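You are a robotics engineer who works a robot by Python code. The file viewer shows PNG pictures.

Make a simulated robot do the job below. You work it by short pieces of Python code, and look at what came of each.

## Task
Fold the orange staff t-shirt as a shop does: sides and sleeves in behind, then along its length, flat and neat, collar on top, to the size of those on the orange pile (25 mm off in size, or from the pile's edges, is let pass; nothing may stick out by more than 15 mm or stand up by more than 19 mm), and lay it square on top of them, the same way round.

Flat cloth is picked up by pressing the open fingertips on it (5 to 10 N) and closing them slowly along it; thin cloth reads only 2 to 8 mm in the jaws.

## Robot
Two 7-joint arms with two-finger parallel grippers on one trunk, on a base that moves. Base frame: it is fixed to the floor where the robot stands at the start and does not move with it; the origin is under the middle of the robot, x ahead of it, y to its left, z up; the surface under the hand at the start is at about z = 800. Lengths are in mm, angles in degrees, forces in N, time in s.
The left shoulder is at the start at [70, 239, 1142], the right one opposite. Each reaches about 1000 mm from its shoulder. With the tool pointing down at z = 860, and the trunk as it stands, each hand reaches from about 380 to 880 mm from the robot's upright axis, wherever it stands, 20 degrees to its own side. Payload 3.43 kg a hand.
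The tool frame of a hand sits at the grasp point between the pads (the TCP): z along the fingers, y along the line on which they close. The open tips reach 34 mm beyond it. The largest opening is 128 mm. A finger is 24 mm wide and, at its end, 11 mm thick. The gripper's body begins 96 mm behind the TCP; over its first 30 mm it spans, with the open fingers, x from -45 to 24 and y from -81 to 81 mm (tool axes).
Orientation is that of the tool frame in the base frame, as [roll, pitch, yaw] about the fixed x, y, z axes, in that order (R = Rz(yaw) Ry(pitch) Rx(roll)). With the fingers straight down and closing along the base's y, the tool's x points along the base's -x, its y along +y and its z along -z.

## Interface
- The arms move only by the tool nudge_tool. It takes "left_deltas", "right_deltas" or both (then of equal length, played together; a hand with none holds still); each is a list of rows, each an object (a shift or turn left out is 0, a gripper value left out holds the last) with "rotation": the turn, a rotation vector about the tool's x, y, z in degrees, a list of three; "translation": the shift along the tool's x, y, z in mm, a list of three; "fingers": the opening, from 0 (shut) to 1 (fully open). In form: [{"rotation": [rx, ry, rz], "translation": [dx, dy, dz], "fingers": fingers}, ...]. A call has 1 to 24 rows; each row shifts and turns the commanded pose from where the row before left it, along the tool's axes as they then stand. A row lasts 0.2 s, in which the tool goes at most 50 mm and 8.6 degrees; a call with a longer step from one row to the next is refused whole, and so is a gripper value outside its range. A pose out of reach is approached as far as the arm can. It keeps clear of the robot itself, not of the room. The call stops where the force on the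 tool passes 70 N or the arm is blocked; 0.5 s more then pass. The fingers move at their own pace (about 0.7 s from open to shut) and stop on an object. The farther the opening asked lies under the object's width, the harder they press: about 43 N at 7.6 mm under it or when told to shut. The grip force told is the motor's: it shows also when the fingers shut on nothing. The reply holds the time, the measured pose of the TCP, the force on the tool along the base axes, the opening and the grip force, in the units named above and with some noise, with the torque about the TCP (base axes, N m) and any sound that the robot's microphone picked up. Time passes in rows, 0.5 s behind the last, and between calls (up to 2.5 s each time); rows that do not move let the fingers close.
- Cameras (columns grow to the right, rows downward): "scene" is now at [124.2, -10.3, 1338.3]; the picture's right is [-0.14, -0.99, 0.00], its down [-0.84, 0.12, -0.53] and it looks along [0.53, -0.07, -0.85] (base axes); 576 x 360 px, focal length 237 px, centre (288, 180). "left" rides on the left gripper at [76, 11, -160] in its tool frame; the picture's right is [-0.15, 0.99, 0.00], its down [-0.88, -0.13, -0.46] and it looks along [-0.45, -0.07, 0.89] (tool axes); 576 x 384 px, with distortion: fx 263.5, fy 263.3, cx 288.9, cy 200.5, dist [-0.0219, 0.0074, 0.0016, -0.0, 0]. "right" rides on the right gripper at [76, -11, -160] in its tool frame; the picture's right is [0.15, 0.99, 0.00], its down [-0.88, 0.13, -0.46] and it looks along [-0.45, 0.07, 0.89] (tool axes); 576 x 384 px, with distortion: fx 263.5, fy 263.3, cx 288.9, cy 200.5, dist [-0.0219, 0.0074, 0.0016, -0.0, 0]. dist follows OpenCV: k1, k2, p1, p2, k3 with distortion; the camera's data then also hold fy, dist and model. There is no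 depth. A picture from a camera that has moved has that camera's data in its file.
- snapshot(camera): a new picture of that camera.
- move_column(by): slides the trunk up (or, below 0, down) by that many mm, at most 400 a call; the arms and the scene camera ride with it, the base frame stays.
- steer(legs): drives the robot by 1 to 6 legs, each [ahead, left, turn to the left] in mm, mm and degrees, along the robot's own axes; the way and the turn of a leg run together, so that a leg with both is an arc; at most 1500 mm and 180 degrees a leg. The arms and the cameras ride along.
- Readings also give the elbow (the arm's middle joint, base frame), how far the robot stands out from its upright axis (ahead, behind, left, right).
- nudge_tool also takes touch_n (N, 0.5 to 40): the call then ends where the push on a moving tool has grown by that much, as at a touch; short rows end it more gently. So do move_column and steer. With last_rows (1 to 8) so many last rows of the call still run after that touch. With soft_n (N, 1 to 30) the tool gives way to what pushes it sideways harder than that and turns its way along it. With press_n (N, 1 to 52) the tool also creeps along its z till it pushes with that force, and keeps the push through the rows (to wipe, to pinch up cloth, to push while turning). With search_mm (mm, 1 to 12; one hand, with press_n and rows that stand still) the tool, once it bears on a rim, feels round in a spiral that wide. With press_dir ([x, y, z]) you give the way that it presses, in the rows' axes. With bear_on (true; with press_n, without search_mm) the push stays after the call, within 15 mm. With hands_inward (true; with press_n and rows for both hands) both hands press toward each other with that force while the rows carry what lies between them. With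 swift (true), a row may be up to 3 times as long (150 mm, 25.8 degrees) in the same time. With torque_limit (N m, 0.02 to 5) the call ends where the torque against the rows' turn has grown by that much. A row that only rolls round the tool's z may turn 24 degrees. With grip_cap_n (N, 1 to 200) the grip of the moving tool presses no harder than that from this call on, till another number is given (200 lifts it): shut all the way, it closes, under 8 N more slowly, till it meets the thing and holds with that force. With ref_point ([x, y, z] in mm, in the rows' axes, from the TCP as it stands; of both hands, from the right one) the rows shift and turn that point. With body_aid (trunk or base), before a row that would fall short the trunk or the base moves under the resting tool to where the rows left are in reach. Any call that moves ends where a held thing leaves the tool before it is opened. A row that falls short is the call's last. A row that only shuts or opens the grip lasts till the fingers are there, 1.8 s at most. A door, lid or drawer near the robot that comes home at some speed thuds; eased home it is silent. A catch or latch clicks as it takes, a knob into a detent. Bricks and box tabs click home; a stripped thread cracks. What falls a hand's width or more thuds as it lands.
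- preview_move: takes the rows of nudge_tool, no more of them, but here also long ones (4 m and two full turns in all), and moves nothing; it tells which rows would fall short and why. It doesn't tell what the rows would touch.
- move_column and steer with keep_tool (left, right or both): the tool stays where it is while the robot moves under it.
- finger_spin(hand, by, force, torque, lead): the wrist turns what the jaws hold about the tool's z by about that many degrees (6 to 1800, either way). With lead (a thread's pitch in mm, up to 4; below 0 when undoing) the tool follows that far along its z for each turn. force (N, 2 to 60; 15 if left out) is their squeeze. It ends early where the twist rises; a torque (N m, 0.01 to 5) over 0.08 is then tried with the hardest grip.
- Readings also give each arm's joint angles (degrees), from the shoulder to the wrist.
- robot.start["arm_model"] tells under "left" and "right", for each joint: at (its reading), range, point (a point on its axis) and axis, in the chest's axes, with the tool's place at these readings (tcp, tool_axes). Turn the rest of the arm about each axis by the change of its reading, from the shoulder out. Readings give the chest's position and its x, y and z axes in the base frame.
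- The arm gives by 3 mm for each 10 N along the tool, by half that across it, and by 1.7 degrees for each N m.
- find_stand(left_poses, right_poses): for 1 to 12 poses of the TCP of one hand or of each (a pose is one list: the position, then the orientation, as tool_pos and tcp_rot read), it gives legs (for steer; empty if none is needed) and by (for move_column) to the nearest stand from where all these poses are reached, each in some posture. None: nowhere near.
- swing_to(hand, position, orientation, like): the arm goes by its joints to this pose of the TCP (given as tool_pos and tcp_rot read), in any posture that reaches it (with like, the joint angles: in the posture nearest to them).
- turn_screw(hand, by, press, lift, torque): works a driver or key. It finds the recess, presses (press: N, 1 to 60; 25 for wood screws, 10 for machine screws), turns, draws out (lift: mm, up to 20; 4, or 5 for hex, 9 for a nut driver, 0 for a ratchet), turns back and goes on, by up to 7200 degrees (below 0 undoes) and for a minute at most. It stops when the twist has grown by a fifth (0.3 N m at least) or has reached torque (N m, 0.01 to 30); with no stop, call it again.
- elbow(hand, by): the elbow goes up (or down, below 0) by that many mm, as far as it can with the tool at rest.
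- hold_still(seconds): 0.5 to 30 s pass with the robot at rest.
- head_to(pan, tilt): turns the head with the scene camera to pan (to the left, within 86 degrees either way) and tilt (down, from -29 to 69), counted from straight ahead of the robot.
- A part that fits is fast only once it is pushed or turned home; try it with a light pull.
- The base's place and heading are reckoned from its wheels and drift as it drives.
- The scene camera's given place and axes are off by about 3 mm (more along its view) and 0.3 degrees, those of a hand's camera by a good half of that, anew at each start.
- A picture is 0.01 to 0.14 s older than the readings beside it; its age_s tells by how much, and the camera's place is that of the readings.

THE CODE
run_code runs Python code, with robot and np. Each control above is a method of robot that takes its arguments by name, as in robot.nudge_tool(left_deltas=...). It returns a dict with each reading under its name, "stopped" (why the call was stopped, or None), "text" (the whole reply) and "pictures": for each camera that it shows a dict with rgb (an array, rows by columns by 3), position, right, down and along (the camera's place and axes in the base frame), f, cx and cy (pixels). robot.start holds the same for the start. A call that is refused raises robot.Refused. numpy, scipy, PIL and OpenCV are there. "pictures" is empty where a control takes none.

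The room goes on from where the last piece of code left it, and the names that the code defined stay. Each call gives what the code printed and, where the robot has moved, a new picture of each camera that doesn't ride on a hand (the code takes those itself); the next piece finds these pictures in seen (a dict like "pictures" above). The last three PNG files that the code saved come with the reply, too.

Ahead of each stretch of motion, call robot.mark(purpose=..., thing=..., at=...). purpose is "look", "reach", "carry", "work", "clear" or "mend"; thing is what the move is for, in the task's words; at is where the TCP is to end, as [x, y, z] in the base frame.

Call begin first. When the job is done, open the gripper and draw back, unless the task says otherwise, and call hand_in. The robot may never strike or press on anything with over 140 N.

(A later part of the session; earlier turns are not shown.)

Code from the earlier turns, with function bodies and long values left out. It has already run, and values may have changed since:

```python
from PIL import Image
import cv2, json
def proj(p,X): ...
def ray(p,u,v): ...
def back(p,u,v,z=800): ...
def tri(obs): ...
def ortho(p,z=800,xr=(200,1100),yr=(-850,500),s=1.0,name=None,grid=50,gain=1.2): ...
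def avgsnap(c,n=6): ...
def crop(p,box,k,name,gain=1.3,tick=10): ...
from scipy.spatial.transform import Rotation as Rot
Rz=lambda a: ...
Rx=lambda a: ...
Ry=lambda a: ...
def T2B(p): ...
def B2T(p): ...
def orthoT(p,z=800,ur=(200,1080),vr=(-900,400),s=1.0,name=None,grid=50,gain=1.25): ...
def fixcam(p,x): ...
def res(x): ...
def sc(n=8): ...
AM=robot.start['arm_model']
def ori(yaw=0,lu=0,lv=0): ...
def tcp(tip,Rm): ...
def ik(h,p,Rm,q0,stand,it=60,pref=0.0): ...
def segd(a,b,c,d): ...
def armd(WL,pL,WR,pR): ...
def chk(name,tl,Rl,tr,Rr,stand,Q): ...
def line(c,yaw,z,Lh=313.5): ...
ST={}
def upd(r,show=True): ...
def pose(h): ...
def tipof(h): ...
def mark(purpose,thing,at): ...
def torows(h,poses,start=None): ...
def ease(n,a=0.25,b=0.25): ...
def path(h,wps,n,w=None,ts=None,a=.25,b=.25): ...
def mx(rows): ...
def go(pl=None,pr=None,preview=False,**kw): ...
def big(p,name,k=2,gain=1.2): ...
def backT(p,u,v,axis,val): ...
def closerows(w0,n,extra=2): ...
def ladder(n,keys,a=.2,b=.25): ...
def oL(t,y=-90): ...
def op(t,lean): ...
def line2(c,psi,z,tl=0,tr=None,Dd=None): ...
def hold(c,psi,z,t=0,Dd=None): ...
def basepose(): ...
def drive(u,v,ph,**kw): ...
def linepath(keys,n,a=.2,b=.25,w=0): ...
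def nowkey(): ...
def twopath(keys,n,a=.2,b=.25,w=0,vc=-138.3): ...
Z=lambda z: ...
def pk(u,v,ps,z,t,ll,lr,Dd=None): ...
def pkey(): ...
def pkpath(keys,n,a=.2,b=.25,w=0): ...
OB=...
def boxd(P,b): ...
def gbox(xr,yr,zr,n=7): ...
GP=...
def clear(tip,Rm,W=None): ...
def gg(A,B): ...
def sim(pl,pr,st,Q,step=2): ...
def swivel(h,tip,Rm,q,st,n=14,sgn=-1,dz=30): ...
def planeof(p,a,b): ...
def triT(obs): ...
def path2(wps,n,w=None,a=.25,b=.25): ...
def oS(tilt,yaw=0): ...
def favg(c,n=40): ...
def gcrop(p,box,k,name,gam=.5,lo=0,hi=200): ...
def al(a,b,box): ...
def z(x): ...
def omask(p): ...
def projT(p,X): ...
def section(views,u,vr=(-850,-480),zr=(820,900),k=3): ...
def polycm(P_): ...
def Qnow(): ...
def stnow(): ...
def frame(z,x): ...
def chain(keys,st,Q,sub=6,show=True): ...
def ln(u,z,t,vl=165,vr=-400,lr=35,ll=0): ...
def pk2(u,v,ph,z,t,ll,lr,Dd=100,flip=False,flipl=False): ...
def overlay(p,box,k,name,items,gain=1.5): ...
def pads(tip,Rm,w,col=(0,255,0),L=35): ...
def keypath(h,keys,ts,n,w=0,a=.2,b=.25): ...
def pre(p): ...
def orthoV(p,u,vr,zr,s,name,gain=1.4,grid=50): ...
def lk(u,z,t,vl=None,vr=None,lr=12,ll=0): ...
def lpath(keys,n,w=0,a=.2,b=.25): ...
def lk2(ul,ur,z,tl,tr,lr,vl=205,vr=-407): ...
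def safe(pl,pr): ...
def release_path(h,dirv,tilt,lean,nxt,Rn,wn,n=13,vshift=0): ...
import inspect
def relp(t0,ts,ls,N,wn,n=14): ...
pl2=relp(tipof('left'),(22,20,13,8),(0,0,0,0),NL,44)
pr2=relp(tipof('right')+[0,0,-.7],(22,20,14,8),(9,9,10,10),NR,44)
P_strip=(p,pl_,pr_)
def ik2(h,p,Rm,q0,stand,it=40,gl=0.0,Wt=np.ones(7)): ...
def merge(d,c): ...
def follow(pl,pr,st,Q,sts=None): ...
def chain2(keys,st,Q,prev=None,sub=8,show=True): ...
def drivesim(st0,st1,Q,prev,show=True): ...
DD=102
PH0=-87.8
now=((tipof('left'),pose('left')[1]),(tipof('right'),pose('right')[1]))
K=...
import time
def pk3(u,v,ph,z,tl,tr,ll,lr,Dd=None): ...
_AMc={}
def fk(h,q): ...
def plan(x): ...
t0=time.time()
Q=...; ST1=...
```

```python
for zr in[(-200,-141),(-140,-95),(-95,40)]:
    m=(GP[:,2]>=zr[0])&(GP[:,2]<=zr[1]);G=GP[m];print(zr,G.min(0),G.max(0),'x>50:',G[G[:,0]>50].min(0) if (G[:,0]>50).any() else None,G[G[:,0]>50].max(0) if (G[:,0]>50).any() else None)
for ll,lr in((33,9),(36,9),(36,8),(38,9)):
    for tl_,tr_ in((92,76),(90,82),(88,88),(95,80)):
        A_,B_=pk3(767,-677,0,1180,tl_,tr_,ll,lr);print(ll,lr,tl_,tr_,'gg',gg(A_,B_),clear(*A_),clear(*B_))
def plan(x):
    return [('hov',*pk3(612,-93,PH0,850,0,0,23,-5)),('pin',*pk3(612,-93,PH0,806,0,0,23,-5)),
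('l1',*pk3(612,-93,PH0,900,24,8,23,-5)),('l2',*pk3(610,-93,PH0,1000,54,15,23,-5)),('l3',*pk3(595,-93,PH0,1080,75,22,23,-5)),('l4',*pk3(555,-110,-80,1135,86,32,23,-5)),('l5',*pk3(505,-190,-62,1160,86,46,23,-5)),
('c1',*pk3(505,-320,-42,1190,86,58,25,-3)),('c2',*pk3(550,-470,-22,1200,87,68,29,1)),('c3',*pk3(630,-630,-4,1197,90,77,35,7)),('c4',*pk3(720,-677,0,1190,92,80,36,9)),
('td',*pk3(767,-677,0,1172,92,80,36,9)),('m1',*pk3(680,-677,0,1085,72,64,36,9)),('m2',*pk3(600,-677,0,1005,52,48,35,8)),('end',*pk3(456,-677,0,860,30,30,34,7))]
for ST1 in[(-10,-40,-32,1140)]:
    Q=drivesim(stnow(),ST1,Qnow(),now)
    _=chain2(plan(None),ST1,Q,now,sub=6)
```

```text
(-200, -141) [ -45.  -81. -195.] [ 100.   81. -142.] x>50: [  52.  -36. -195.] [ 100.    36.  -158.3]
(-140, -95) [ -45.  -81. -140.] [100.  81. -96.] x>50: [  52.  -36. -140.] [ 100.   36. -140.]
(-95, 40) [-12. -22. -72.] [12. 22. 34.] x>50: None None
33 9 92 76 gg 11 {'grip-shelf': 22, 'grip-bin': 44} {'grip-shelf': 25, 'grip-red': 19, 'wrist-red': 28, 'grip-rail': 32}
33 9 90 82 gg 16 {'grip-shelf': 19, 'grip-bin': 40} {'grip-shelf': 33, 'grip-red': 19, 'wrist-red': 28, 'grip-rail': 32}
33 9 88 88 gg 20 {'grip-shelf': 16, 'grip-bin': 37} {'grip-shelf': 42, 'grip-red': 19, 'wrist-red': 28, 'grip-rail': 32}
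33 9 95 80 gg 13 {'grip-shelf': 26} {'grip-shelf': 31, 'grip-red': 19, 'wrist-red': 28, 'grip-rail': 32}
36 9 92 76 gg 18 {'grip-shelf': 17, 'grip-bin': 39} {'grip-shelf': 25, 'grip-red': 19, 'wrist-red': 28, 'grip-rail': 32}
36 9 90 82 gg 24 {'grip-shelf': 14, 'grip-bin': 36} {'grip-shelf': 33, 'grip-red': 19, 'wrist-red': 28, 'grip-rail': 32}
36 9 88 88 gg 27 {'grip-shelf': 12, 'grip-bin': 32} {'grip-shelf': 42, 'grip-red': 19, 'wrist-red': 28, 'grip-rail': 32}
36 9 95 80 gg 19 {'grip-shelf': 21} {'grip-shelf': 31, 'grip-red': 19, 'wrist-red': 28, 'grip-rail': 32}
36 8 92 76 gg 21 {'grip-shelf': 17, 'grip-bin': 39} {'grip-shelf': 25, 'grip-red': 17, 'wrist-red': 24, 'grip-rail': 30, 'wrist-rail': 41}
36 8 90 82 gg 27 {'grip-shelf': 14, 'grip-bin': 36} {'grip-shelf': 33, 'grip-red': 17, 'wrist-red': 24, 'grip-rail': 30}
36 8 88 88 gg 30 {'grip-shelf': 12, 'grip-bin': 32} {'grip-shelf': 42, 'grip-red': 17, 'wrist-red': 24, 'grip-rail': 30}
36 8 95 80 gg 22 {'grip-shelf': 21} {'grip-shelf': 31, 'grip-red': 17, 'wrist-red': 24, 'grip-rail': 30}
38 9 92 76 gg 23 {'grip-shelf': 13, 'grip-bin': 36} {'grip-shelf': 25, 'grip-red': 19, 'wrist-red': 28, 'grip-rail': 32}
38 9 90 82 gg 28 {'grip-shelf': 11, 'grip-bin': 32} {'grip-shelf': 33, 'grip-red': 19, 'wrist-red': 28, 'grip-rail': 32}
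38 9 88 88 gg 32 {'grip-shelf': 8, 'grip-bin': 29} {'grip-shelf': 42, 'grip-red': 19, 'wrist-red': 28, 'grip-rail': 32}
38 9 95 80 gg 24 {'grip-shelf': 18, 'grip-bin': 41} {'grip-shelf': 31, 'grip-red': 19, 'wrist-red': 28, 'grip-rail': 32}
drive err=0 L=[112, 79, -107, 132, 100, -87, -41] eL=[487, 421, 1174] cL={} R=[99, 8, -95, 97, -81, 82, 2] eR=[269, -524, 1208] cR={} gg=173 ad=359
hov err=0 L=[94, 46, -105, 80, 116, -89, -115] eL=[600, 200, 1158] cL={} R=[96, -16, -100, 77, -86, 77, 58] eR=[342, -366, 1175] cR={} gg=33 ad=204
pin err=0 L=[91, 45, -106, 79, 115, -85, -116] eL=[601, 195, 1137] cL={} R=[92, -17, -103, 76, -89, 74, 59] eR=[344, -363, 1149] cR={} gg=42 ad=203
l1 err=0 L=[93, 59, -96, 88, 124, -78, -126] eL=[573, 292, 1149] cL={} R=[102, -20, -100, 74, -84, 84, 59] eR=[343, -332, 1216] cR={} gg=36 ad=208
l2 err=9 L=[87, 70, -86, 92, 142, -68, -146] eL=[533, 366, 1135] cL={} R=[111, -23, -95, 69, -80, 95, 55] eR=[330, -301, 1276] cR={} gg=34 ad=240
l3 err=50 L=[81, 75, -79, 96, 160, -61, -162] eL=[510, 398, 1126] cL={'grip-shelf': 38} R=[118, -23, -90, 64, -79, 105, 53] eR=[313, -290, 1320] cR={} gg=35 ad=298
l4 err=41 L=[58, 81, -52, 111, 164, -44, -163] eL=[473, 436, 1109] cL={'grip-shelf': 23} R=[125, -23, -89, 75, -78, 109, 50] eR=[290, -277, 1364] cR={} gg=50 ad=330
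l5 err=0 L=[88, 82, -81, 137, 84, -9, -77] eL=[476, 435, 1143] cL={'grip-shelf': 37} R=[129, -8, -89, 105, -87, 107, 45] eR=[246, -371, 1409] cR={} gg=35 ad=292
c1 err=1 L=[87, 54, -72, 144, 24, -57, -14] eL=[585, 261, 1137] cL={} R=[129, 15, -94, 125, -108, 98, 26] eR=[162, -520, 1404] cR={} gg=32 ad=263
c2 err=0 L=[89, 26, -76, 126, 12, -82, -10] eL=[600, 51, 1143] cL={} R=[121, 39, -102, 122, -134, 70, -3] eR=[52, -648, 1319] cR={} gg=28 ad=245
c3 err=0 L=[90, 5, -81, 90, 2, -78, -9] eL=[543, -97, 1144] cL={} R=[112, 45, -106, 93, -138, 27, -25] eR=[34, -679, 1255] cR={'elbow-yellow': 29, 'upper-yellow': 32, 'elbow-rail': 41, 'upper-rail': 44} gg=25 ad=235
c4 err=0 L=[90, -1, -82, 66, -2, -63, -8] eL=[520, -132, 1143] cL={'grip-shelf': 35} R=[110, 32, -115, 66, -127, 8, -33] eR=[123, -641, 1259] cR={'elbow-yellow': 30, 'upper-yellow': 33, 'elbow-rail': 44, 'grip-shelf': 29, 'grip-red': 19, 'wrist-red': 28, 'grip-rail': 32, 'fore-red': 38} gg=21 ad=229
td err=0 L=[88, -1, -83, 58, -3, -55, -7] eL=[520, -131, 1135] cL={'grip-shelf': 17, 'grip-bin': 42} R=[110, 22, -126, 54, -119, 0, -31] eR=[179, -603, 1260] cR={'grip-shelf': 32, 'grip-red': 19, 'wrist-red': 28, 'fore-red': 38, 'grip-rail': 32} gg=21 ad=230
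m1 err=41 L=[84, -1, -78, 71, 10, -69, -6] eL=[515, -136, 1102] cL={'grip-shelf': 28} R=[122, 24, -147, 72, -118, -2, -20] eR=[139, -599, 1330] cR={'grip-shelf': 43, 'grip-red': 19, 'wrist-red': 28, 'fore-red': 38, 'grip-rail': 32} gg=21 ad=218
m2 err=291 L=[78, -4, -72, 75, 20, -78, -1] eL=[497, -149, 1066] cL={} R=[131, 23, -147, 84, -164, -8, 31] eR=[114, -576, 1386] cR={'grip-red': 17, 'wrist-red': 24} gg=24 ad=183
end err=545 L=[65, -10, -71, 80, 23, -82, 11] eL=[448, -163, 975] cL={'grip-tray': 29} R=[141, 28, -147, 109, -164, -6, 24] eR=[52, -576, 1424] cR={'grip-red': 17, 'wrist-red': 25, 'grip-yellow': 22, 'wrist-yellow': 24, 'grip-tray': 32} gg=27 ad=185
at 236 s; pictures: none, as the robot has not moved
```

```python
BX=[(np.array([-45,-81,-150.]),np.array([24,81,-96.])),(np.array([52,-36,-195.]),np.array([100,36,-140.])),(np.array([-47,-47,-260.]),np.array([47,47,-150.])),(np.array([-12,-22,-96.]),np.array([12,22,34.]))]
def edges(lo,hi,st=20):
    P_=[]
    for a in range(3):
        b,c=[k for k in range(3) if k!=a]
        for x in(lo[b],hi[b]):
            for y in(lo[c],hi[c]):
                n=int(np.ceil((hi[a]-lo[a])/st))+1;q=np.zeros((n,3));q[:,a]=np.linspace(lo[a],hi[a],n);q[:,b]=x;q[:,c]=y;P_.append(q)
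    return np.vstack(P_)
GE=np.vstack([edges(*BX[0]),edges(*BX[1]),edges(*BX[3],30)])
OLO=np.array([b[0] for b in OB.values()],float);OHI=np.array([b[1] for b in OB.values()],float)
def sdb(Pp,lo,hi):
    d=np.maximum(lo[None]-Pp[:,None],Pp[:,None]-hi[None]);return np.linalg.norm(np.maximum(d,0),axis=2)+np.minimum(d.max(2),0)
s12=np.linspace(0,1,10)[:,None]
def fclear(tip,Rm,W):
    p=tip-34*Rm[:,2];G=GE@Rm.T+p
    Pp=np.vstack([G,p-np.linspace(165,236,3)[:,None]*Rm[:,2],W[3]+(W[5]-W[3])*s12,W[3][None],W[1]+(W[3]-W[1])*s12])
    rad=np.r_[np.zeros(len(G)),47,47,52,np.full(10,48),65,np.full(10,62)]
    return (sdb(Pp,OLO,OHI).min(1)-rad).min()
BLO=np.array([BX[0][0],BX[1][0]]);BHI=np.array([BX[0][1],BX[1][1]])
def fgg(A,B):
    pa=A[0]-34*A[1][:,2];pb=B[0]-34*B[1][:,2];G=GE@B[1].T+pb;Gl=(G-pa)@A[1]
    d1=sdb(Gl,BLO,BHI).min();zc=np.clip(Gl[:,2],-260,-150);d2=(np.sqrt(Gl[:,0]**2+Gl[:,1]**2+(Gl[:,2]-zc)**2)-47).min()
    return min(d1,d2)
RG_=np.array(AM['left']['range']);RGR=np.array(AM['right']['range'])
names_=['hov','pin','l1','l2','l3','l4','c1','c2','c3','c4','td','m1','m2','end']
#            u   v   ph   z    tl tr ll lr
K0=np.array([[612,-93,PH0,850,0,0,22,-5],[612,-93,PH0,806,0,0,22,-5],[600,-93,-86,900,20,5,16,-11],[575,-93,-80,1000,42,12,10,-17],[540,-100,-70,1090,52,22,6,-21],[510,-150,-60,1170,58,35,8,-19],
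[505,-290,-45,1200,64,48,14,-13],[550,-460,-24,1203,74,60,23,-4],[630,-630,-4,1198,86,70,33,7],[720,-677,0,1190,92,74,36,9],[765,-677,0,1172,92,74,36,9],[680,-677,0,1087,72,60,36,9],[600,-677,0,1005,52,46,35,8],[456,-677,0,860,30,30,34,7]],float)
def keysof(K): return [(n,*pk3(*k)) for n,k in zip(names_,K)]
def evalK(K,st,Q,sub=3,verbose=False):
    pen=0;prevk=None;rows=[]
    for j,k in enumerate(K):
        if j==0:
            A_,B_=pk3(*k);seq=list(zip([x[:2] for x in path2([now[0],A_],5,a=0,b=0)],[x[:2] for x in path2([now[1],B_],5,a=0,b=0)]))
        else: seq=[pk3(*(K[j-1]+(k-K[j-1])*f)) for f in np.linspace(0,1,sub+1)[1:]]
        m=[999]*5
        for A_,B_ in seq:
            ql,el,WL=ik2('left',tcp(*A_),A_[1],Q[0],st,it=14);qr,er,WR=ik2('right',tcp(*B_),B_[1],Q[1],st,it=14);Q=(ql,qr)
            cl=fclear(*A_,WL);cr=fclear(*B_,WR);g=fgg(A_,B_);jm=min((ql-RG_[:,0]).min(),(RG_[:,1]-ql).min(),(qr-RGR[:,0]).min(),(RGR[:,1]-qr).min());s6=min(abs(ql[5]),abs(qr[5]));j4=min(ql[3],qr[3])
            pen+=(max(0,24-cl)**2+max(0,22-cr)**2+max(0,22-g)**2)/20+max(0,7-jm)**2/2+max(0,20-s6)**2/5+max(0,45-j4)**2/10+min(el+er,60)**2/20
            m=np.minimum(m,[cl,cr,g,jm,s6])
        if verbose: print(names_[j],np.round(k).astype(int).tolist(),'cl,cr,gg,jm,s6',np.round(m).astype(int).tolist(),np.round(ql).astype(int).tolist(),np.round(qr).astype(int).tolist(),np.round(WR[3]).astype(int))
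    return pen
ST1=(-10,-40,-32,1140);Q1=drivesim(stnow(),ST1,Qnow(),now,False)
t0=time.time();print(evalK(K0,ST1,Q1,verbose=True),time.time()-t0)
import os;print(os.cpu_count())
```

```text
hov [612, -93, -88, 850, 0, 0, 22, -5] cl,cr,gg,jm,s6 [55, 149, 31, 7, 77] [95, 46, -105, 81, 116, -88, -114] [96, -16, -100, 77, -86, 77, 58] [ 342 -366 1175]
pin [612, -93, -88, 806, 0, 0, 22, -5] cl,cr,gg,jm,s6 [67, 158, 39, 6, 74] [91, 46, -106, 80, 114, -84, -116] [92, -17, -103, 76, -89, 74, 59] [ 344 -363 1149]
l1 [600, -93, -86, 900, 20, 5, 16, -11] cl,cr,gg,jm,s6 [51, 134, 39, 7, 73] [96, 61, -99, 98, 115, -73, -114] [102, -15, -99, 86, -89, 78, 65] [ 335 -368 1224]
l2 [575, -93, -80, 1000, 42, 12, 10, -17] cl,cr,gg,jm,s6 [15, 124, 40, 9, 57] [100, 77, -93, 116, 114, -57, -107] [113, -13, -94, 95, -88, 83, 64] [ 310 -372 1301]
l3 [540, -100, -70, 1090, 52, 22, 6, -21] cl,cr,gg,jm,s6 [20, 144, 43, 11, 52] [108, 83, -88, 131, 101, -52, -80] [123, -9, -88, 104, -88, 87, 57] [ 272 -383 1369]
l4 [510, -150, -60, 1170, 58, 35, 8, -19] cl,cr,gg,jm,s6 [49, 204, 44, 6, 52] [116, 76, -83, 138, 89, -55, -50] [130, -1, -85, 110, -88, 92, 44] [ 220 -414 1421]
c1 [505, -290, -45, 1200, 64, 48, 14, -13] cl,cr,gg,jm,s6 [72, 201, 40, 5, 57] [115, 52, -84, 138, 61, -66, -12] [129, 18, -90, 122, -100, 89, 22] [ 143 -535 1407]
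c2 [550, -460, -24, 1203, 74, 60, 23, -4] cl,cr,gg,jm,s6 [42, 62, 33, 9, 69] [109, 26, -89, 123, 34, -81, 6] [121, 39, -96, 118, -120, 69, -11] [  52 -649 1319]
c3 [630, -630, -4, 1198, 86, 70, 33, 7] cl,cr,gg,jm,s6 [55, 31, 18, 27, 34] [103, 4, -97, 88, 16, -77, 7] [111, 44, -100, 89, -119, 34, -45] [  44 -676 1255]
c4 [720, -677, 0, 1190, 92, 74, 36, 9] cl,cr,gg,jm,s6 [32, 20, 17, 22, 20] [100, -1, -101, 66, 9, -62, 6] [106, 32, -102, 63, -98, 20, -70] [ 129 -644 1238]
td [765, -677, 0, 1172, 92, 74, 36, 9] cl,cr,gg,jm,s6 [21, 20, 17, 22, 20] [97, -1, -101, 59, 6, -55, 7] [101, 25, -98, 51, -88, 20, -84] [ 179 -616 1216]
m1 [680, -677, 0, 1087, 72, 60, 36, 9] cl,cr,gg,jm,s6 [42, 20, 18, 22, 22] [95, -1, -96, 71, 21, -66, 9] [105, 35, -107, 69, -95, 29, -73] [ 112 -655 1229]
m2 [600, -677, 0, 1005, 52, 46, 35, 8] cl,cr,gg,jm,s6 [116, 18, 23, 20, 32] [90, -3, -90, 75, 32, -71, 13] [106, 41, -111, 78, -92, 38, -75] [  72 -674 1225]
end [456, -677, 0, 860, 30, 30, 34, 7] cl,cr,gg,jm,s6 [29, 21, 27, 16, 40] [78, -7, -88, 80, 36, -74, 25] [103, 51, -119, 93, -97, 43, -73] [   0 -699 1194]
26.39594138605261 0.16710662841796875
2
at 236 s; pictures: none, as the robot has not moved
```

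```python
mark('reach','orange staff t-shirt: middle of the strip, for the cross fold',tcp(*pk3(*K0[1])[1]))
drive(-10,-40,-32,keep_tool='both')
print(stnow())
upd(robot.move_column(by=-float(stnow()[3]-1142)))
print(stnow())
p=sc(12);big(p,'s.png',2,1.2)
orthoT(p,808,(350,900),(-560,330),1.3,'o.png')
orthoT(p,837,(350,900),(-900,-450),1.6,'o2.png')
```

```text
t 240.7 stopped None
left tip [540.4  72.7 914.4] z [-0.1 -0.1 -1. ] y [ 0.8 -0.6 -0. ] F [0. 0. 0.] w 44.0 g 0.2 q [ 103   80 -108  133   92  -81  -41] elb [ 485.  424. 1216.]
right tip [ 490.9 -247.9  914.6] z [ 0.   0.1 -1. ] y [ 0.8 -0.6 -0. ] F [-0.6  0.2  0.1] w 44.0 g 0.1 q [ 94   8 -98  99 -87  79   4] elb [ 279. -529. 1230.]
base [-2.8, -41.2, -25.0] chest [2.3, -43.1, 1201.5]
  > stops so far: 1
(np.float64(-7.445973603132202), np.float64(-40.61819145532527), -31.5, 1201.5)
t 242.0 stopped None
left tip [540.5  72.5 855.5] z [-0.1 -0.1 -1. ] y [ 0.8 -0.6 -0. ] F [ 0.1  0.6 -0.1] w 44.0 g 0.1 q [ 102   80 -106  133   92  -81  -40] elb [ 485.  424. 1157.]
right tip [ 491.  -248.4  856.2] z [ 0.   0.1 -1. ] y [ 0.8 -0.6 -0. ] F [-0.4  0.3 -0.1] w 44.0 g 0.1 q [ 94   8 -98  98 -87  79   4] elb [ 279. -529. 1172.]
base [-2.8, -41.2, -25.0] chest [2.1, -43.2, 1143.6]
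  > stops so far: 1
(np.float64(-7.445973603132202), np.float64(-40.61819145532527), -31.5, 1143.6)
at 242 s; pictures: scene, s.png, o.png, o2.png
```

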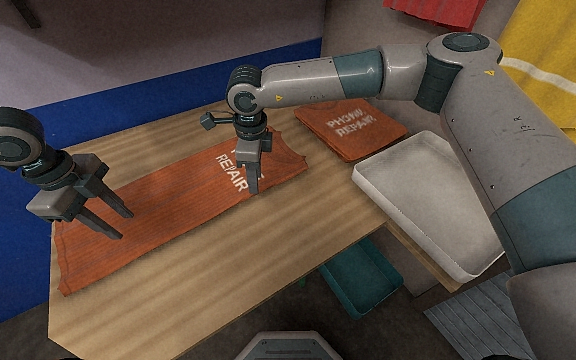

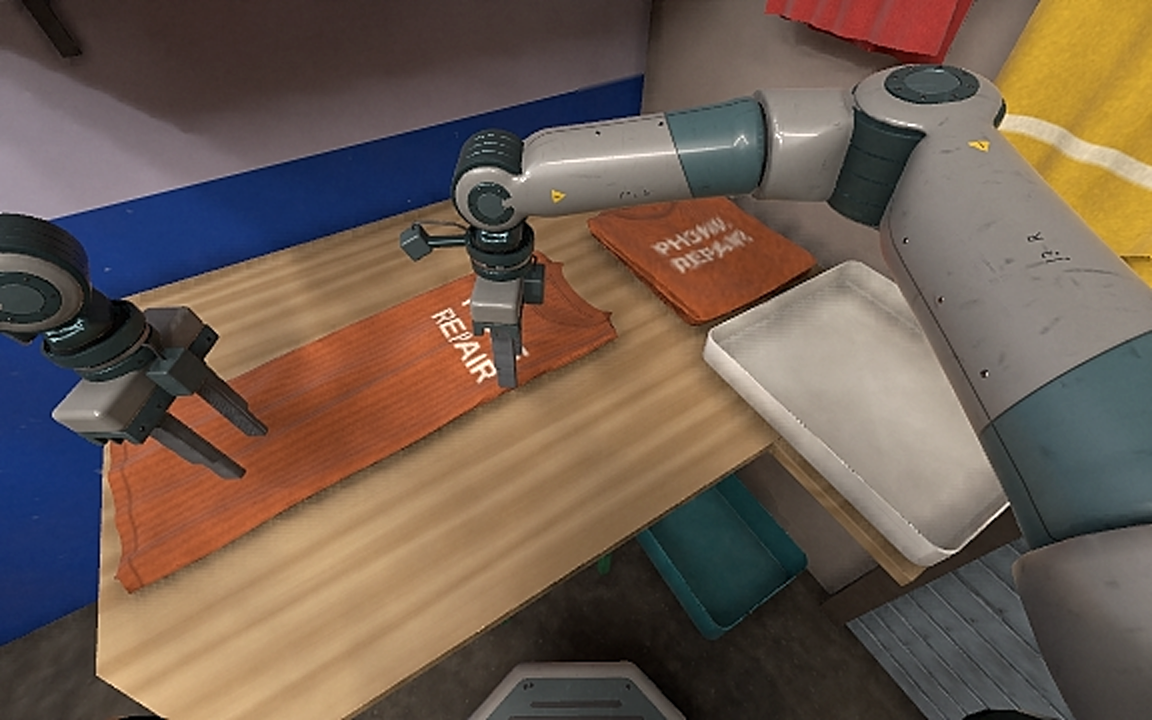

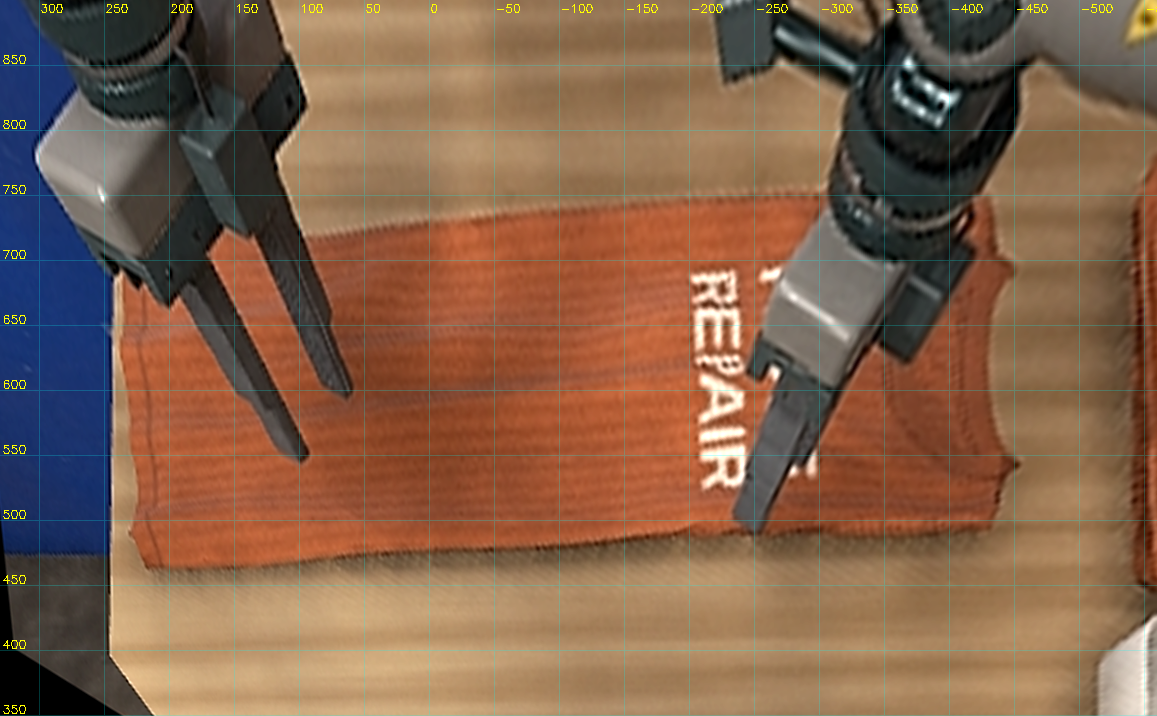

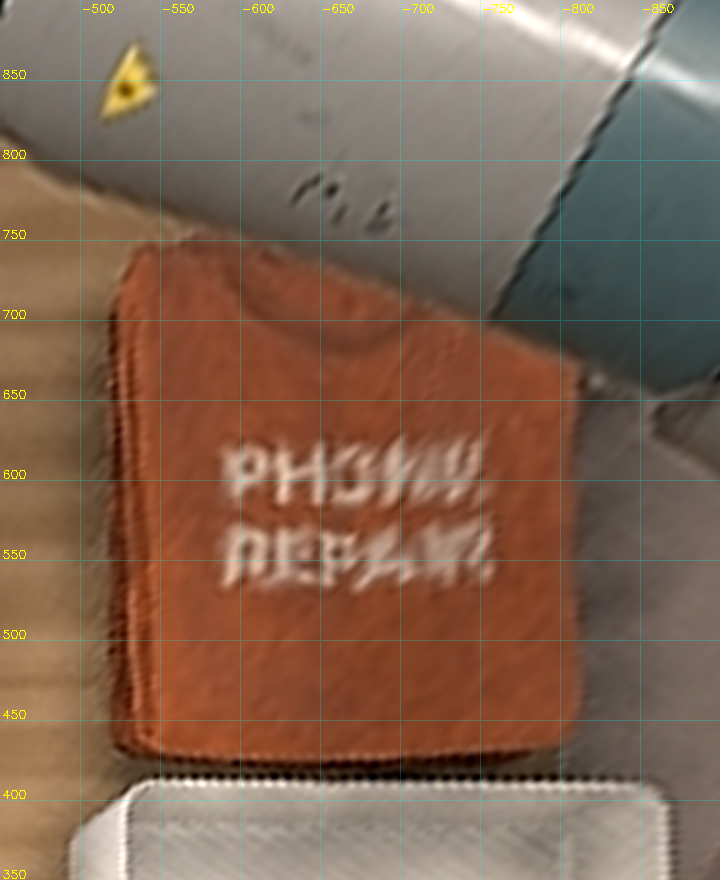

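```python
S32=p
orthoT(P_strip[0],837,(380,860),(-880,-480),2.0,'o2.png')
gcrop(P_strip[0],(395,135,565,255),6,'c.png',gam=.8)
pl_=avgsnap('left',6);pr_=avgsnap('right',6)
im=np.hstack([pl_['rgb'],pr_['rgb']]);Image.fromarray(np.clip(cv2.resize(im,None,fx=1.5,fy=1.5,interpolation=cv2.INTER_CUBIC)*1.2,0,255).astype(np.uint8)).save('h.png')
```

```text
at 242 s; pictures: o2.png, c.png, h.png
```

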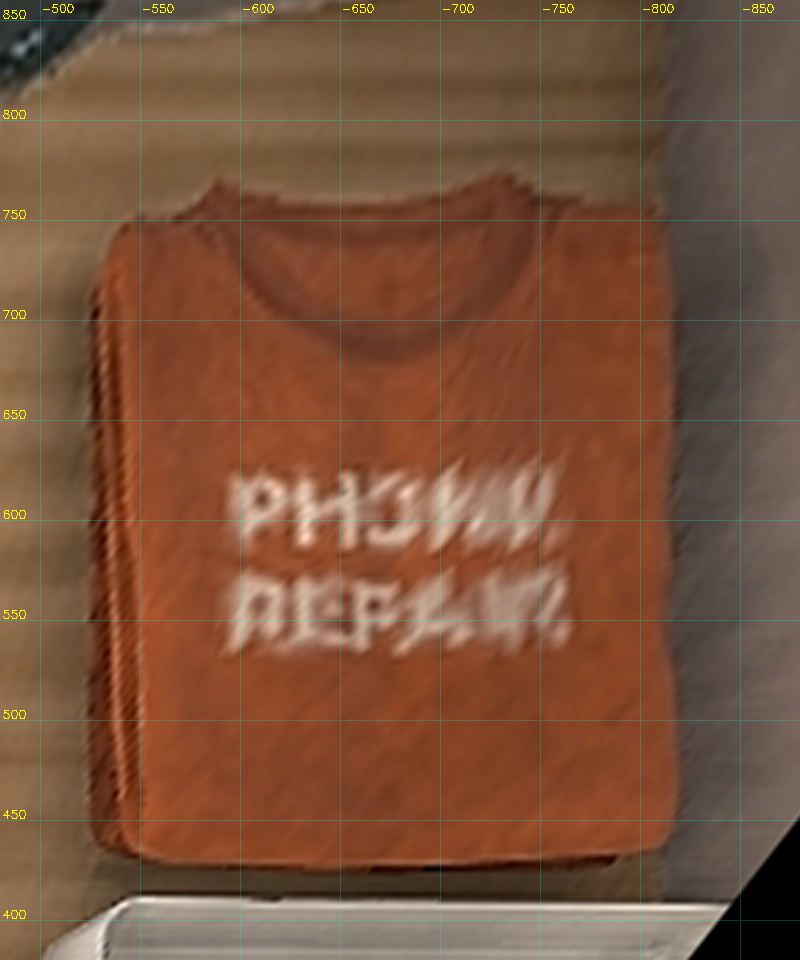

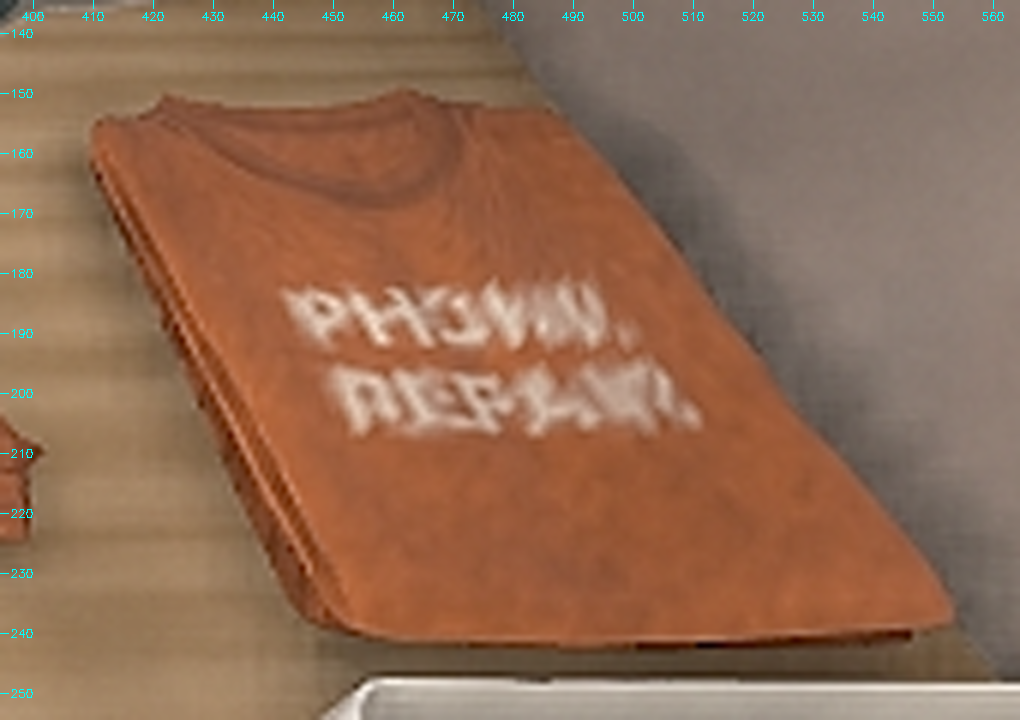

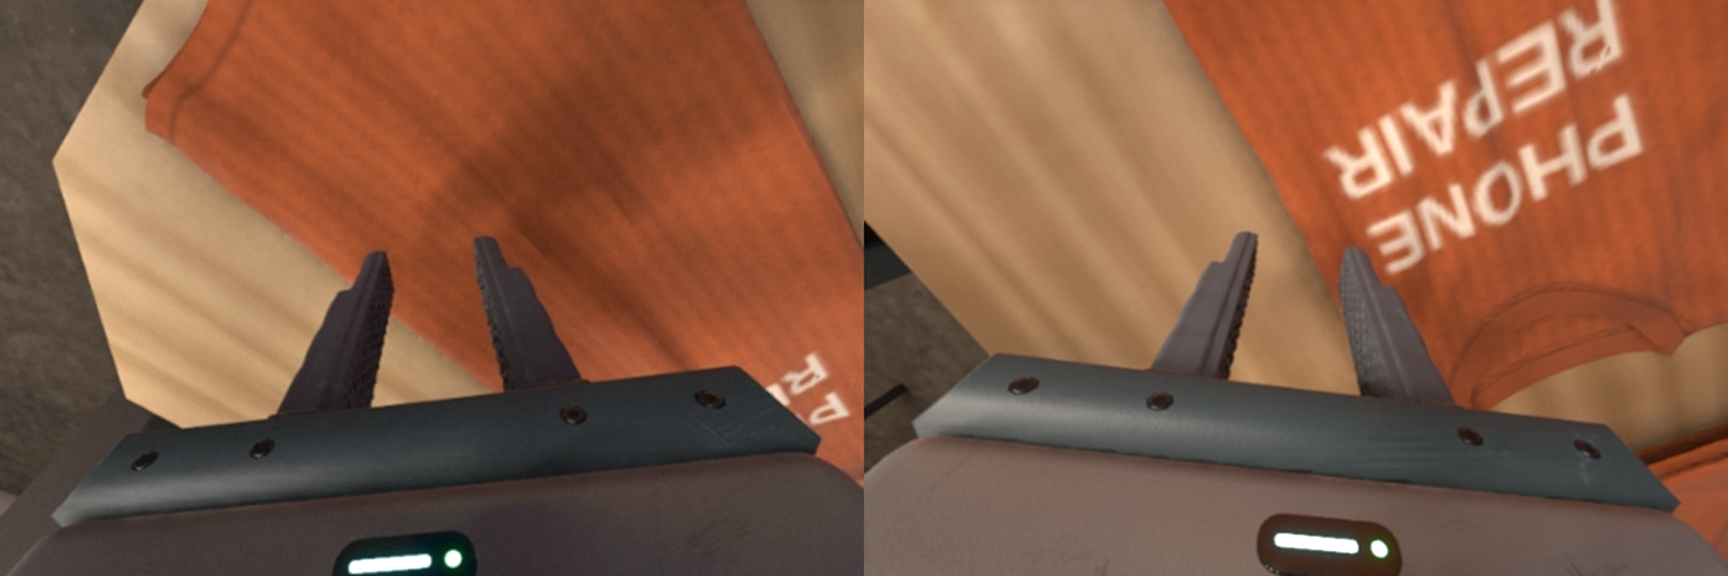

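```python
UC,VCm=608,-93.3
A0,B0=pk3(UC,VCm,PH0,805,0,0,22,-5)
A0=(A0[0]+[0,0,3.5],A0[1])
Ap=(A0[0]-10*A0[1][:,2],A0[1]);Bp=(B0[0]-10*B0[1][:,2],B0[1])
Ah=(A0[0]-38*A0[1][:,2]+[0,6,0],A0[1]);Bh=(B0[0]-38*B0[1][:,2]+[-4,-6,0],B0[1])
n=14
pl=path('left',[Ah,Ap],n,48,ts=np.array([0,.82,1]),a=.2,b=.3);pr=path('right',[Bh,Bp],n,48,ts=np.array([0,.82,1]),a=.2,b=.3)
Q,r=follow(pl,pr,stnow(),Qnow());print(r)
print([np.round(x[0]).astype(int).tolist() for x in pl]);print([np.round(x[0]).astype(int).tolist() for x in pr])
ok=safe(pl,pr);print(ok)
if ok and r['gg']>20:
    mark('reach','orange staff t-shirt: middle of the strip, for the cross fold',tcp(*Bp))
    go(pl,pr)
    p=sc(12);big(p,'s.png',2,1.2)
    pl_=avgsnap('left',6);pr_=avgsnap('right',6)
    im=np.hstack([pl_['rgb'],pr_['rgb']]);Image.fromarray(np.clip(cv2.resize(im,None,fx=1.5,fy=1.5,interpolation=cv2.INTER_CUBIC)*1.2,0,255).astype(np.uint8)).save('h.png')
    orthoT(p,808,(350,900),(-560,330),1.3,'o.png')
```

```text
{'err': 0, 'L': [90, 46, -102, 81, 113, -87, -114], 'eL': [601, 201, 1138], 'cL': {}, 'R': [91, -15, -101, 79, -91, 77, 60], 'eR': [347, -372, 1146], 'cR': {}, 'gg': 42, 'ad': 206}
[[550, 63, 855], [569, 45, 855], [593, 21, 855], [614, -1, 854], [631, -21, 854], [646, -38, 852], [657, -53, 851], [665, -66, 849], [670, -75, 847], [673, -83, 845], [672, -87, 840], [669, -90, 830], [665, -91, 822], [663, -91, 818]]
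[[494, -240, 856], [500, -223, 856], [507, -200, 856], [515, -180, 855], [522, -161, 854], [528, -145, 853], [534, -131, 851], [539, -119, 849], [544, -110, 847], [548, -103, 844], [552, -99, 839], [554, -97, 828], [555, -96, 819], [556, -95, 815]]
max step {'left_deltas': (np.float64(35.2), np.float64(5.9)), 'right_deltas': (np.float64(24.1), np.float64(5.6))}
every row is in reach
True
max step {'left_deltas': (np.float64(35.2), np.float64(5.9)), 'right_deltas': (np.float64(24.1), np.float64(5.6))}
t 245.7 stopped None
left tip [662.8 -90.8 817. ] z [-0.4 -0.  -0.9] y [ 0. -1. -0.] F [0.1 0.4 0. ] w 47.7 g 0.2 q [  90   46 -102   82  112  -87 -113] elb [ 600.  204. 1137.]
right tip [556.  -95.  814.1] z [ 0.1  0.  -1. ] y [ 0. -1. -0.] F [-1.3 -0.9 -0.7] w 48.1 g 0.0 q [  91  -15 -100   80  -91   77   61] elb [ 347. -376. 1145.]
base [-2.8, -41.2, -25.0] chest [3.2, -43.3, 1141.8]
  > left joints allow a turn about the tool's z of: [60.0, -300.0]
  > right joints allow a turn about the tool's z of: [110.0, -230.0]
  > stops so far: 1
at 246 s; pictures: scene, s.png, h.png, o.png
```

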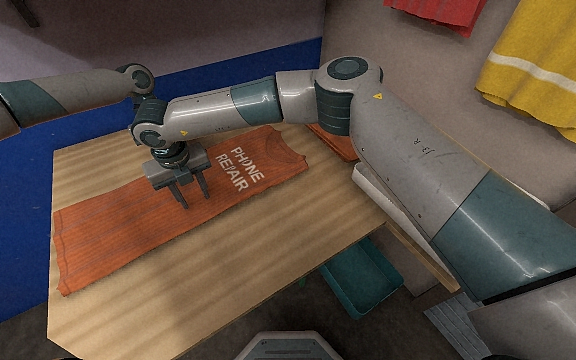

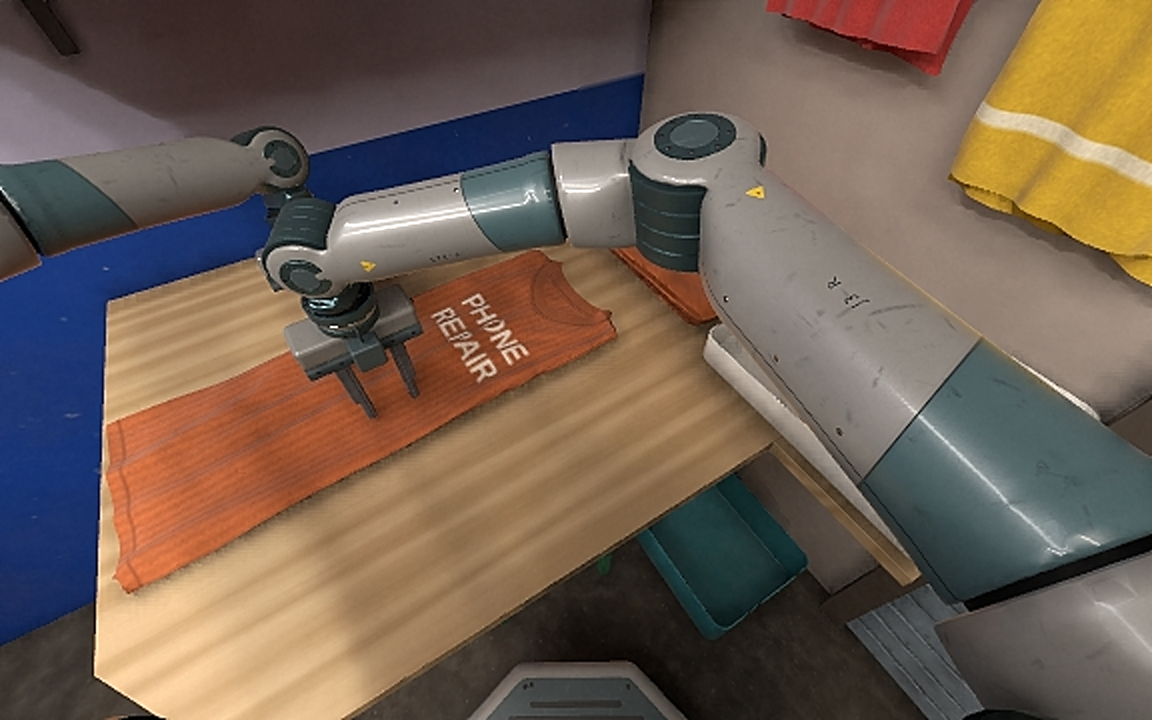

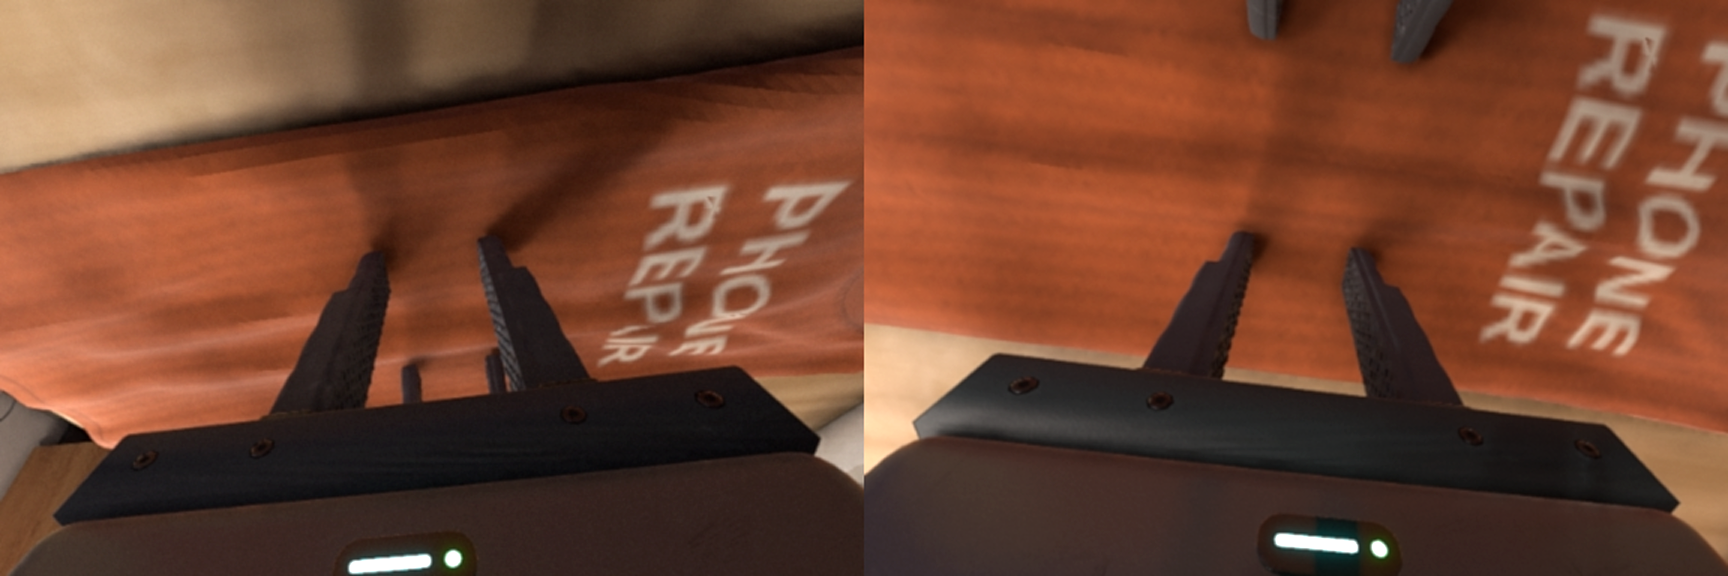

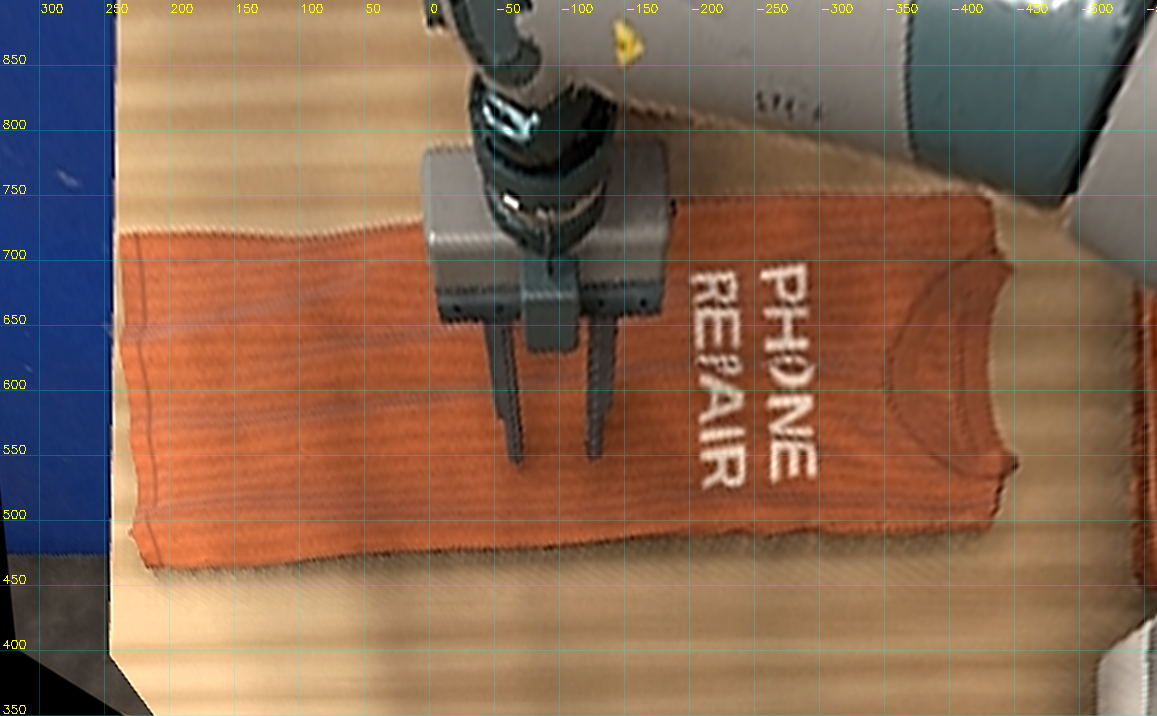

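```python
print(tipof('left'),tipof('right'),ST['time'])
mark('reach','orange staff t-shirt: pinch the cross-fold line',tcp(*B0))
rows=[{'fingers':48/128}]*4+closerows(48,9,3)
upd(robot.nudge_tool(left_deltas=rows,right_deltas=rows,press_n=7))
def hands(name='h.png',n=6):
    a=avgsnap('left',n);b=avgsnap('right',n)
    im=np.hstack([a['rgb'],b['rgb']]);Image.fromarray(np.clip(cv2.resize(im,None,fx=1.5,fy=1.5,interpolation=cv2.INTER_CUBIC)*1.2,0,255).astype(np.uint8)).save(name);return a,b
p=sc(12);big(p,'s.png',2,1.2);pl_,pr_=hands()
orthoT(p,808,(350,900),(-560,330),1.3,'o.png')
```

```text
[662.8 -90.8 817. ] [556.  -95.  814.1] 245.7
t 255.5 stopped None
left tip [657.1 -93.3 808.2] z [-0.4 -0.  -0.9] y [ 0. -1.  0.] F [0.  0.1 7.2] w 7.0 g 10.3 q [  89   47 -101   83  111  -86 -113] elb [ 599.  205. 1130.]
right tip [557.1 -94.8 804.4] z [ 0.1  0.  -1. ] y [ 0. -1. -0.] F [-0.4 -0.1  6.7] w 4.1 g 42.7 q [  90  -15 -101   79  -92   76   61] elb [ 347. -374. 1138.]
base [-2.8, -41.2, -25.0] chest [1.7, -43.5, 1141.9]
  > left joints allow a turn about the tool's z of: [60.0, -300.0]
  > right joints allow a turn about the tool's z of: [110.0, -230.0]
  > stops so far: 1
at 256 s; pictures: scene, s.png, h.png, o.png
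```

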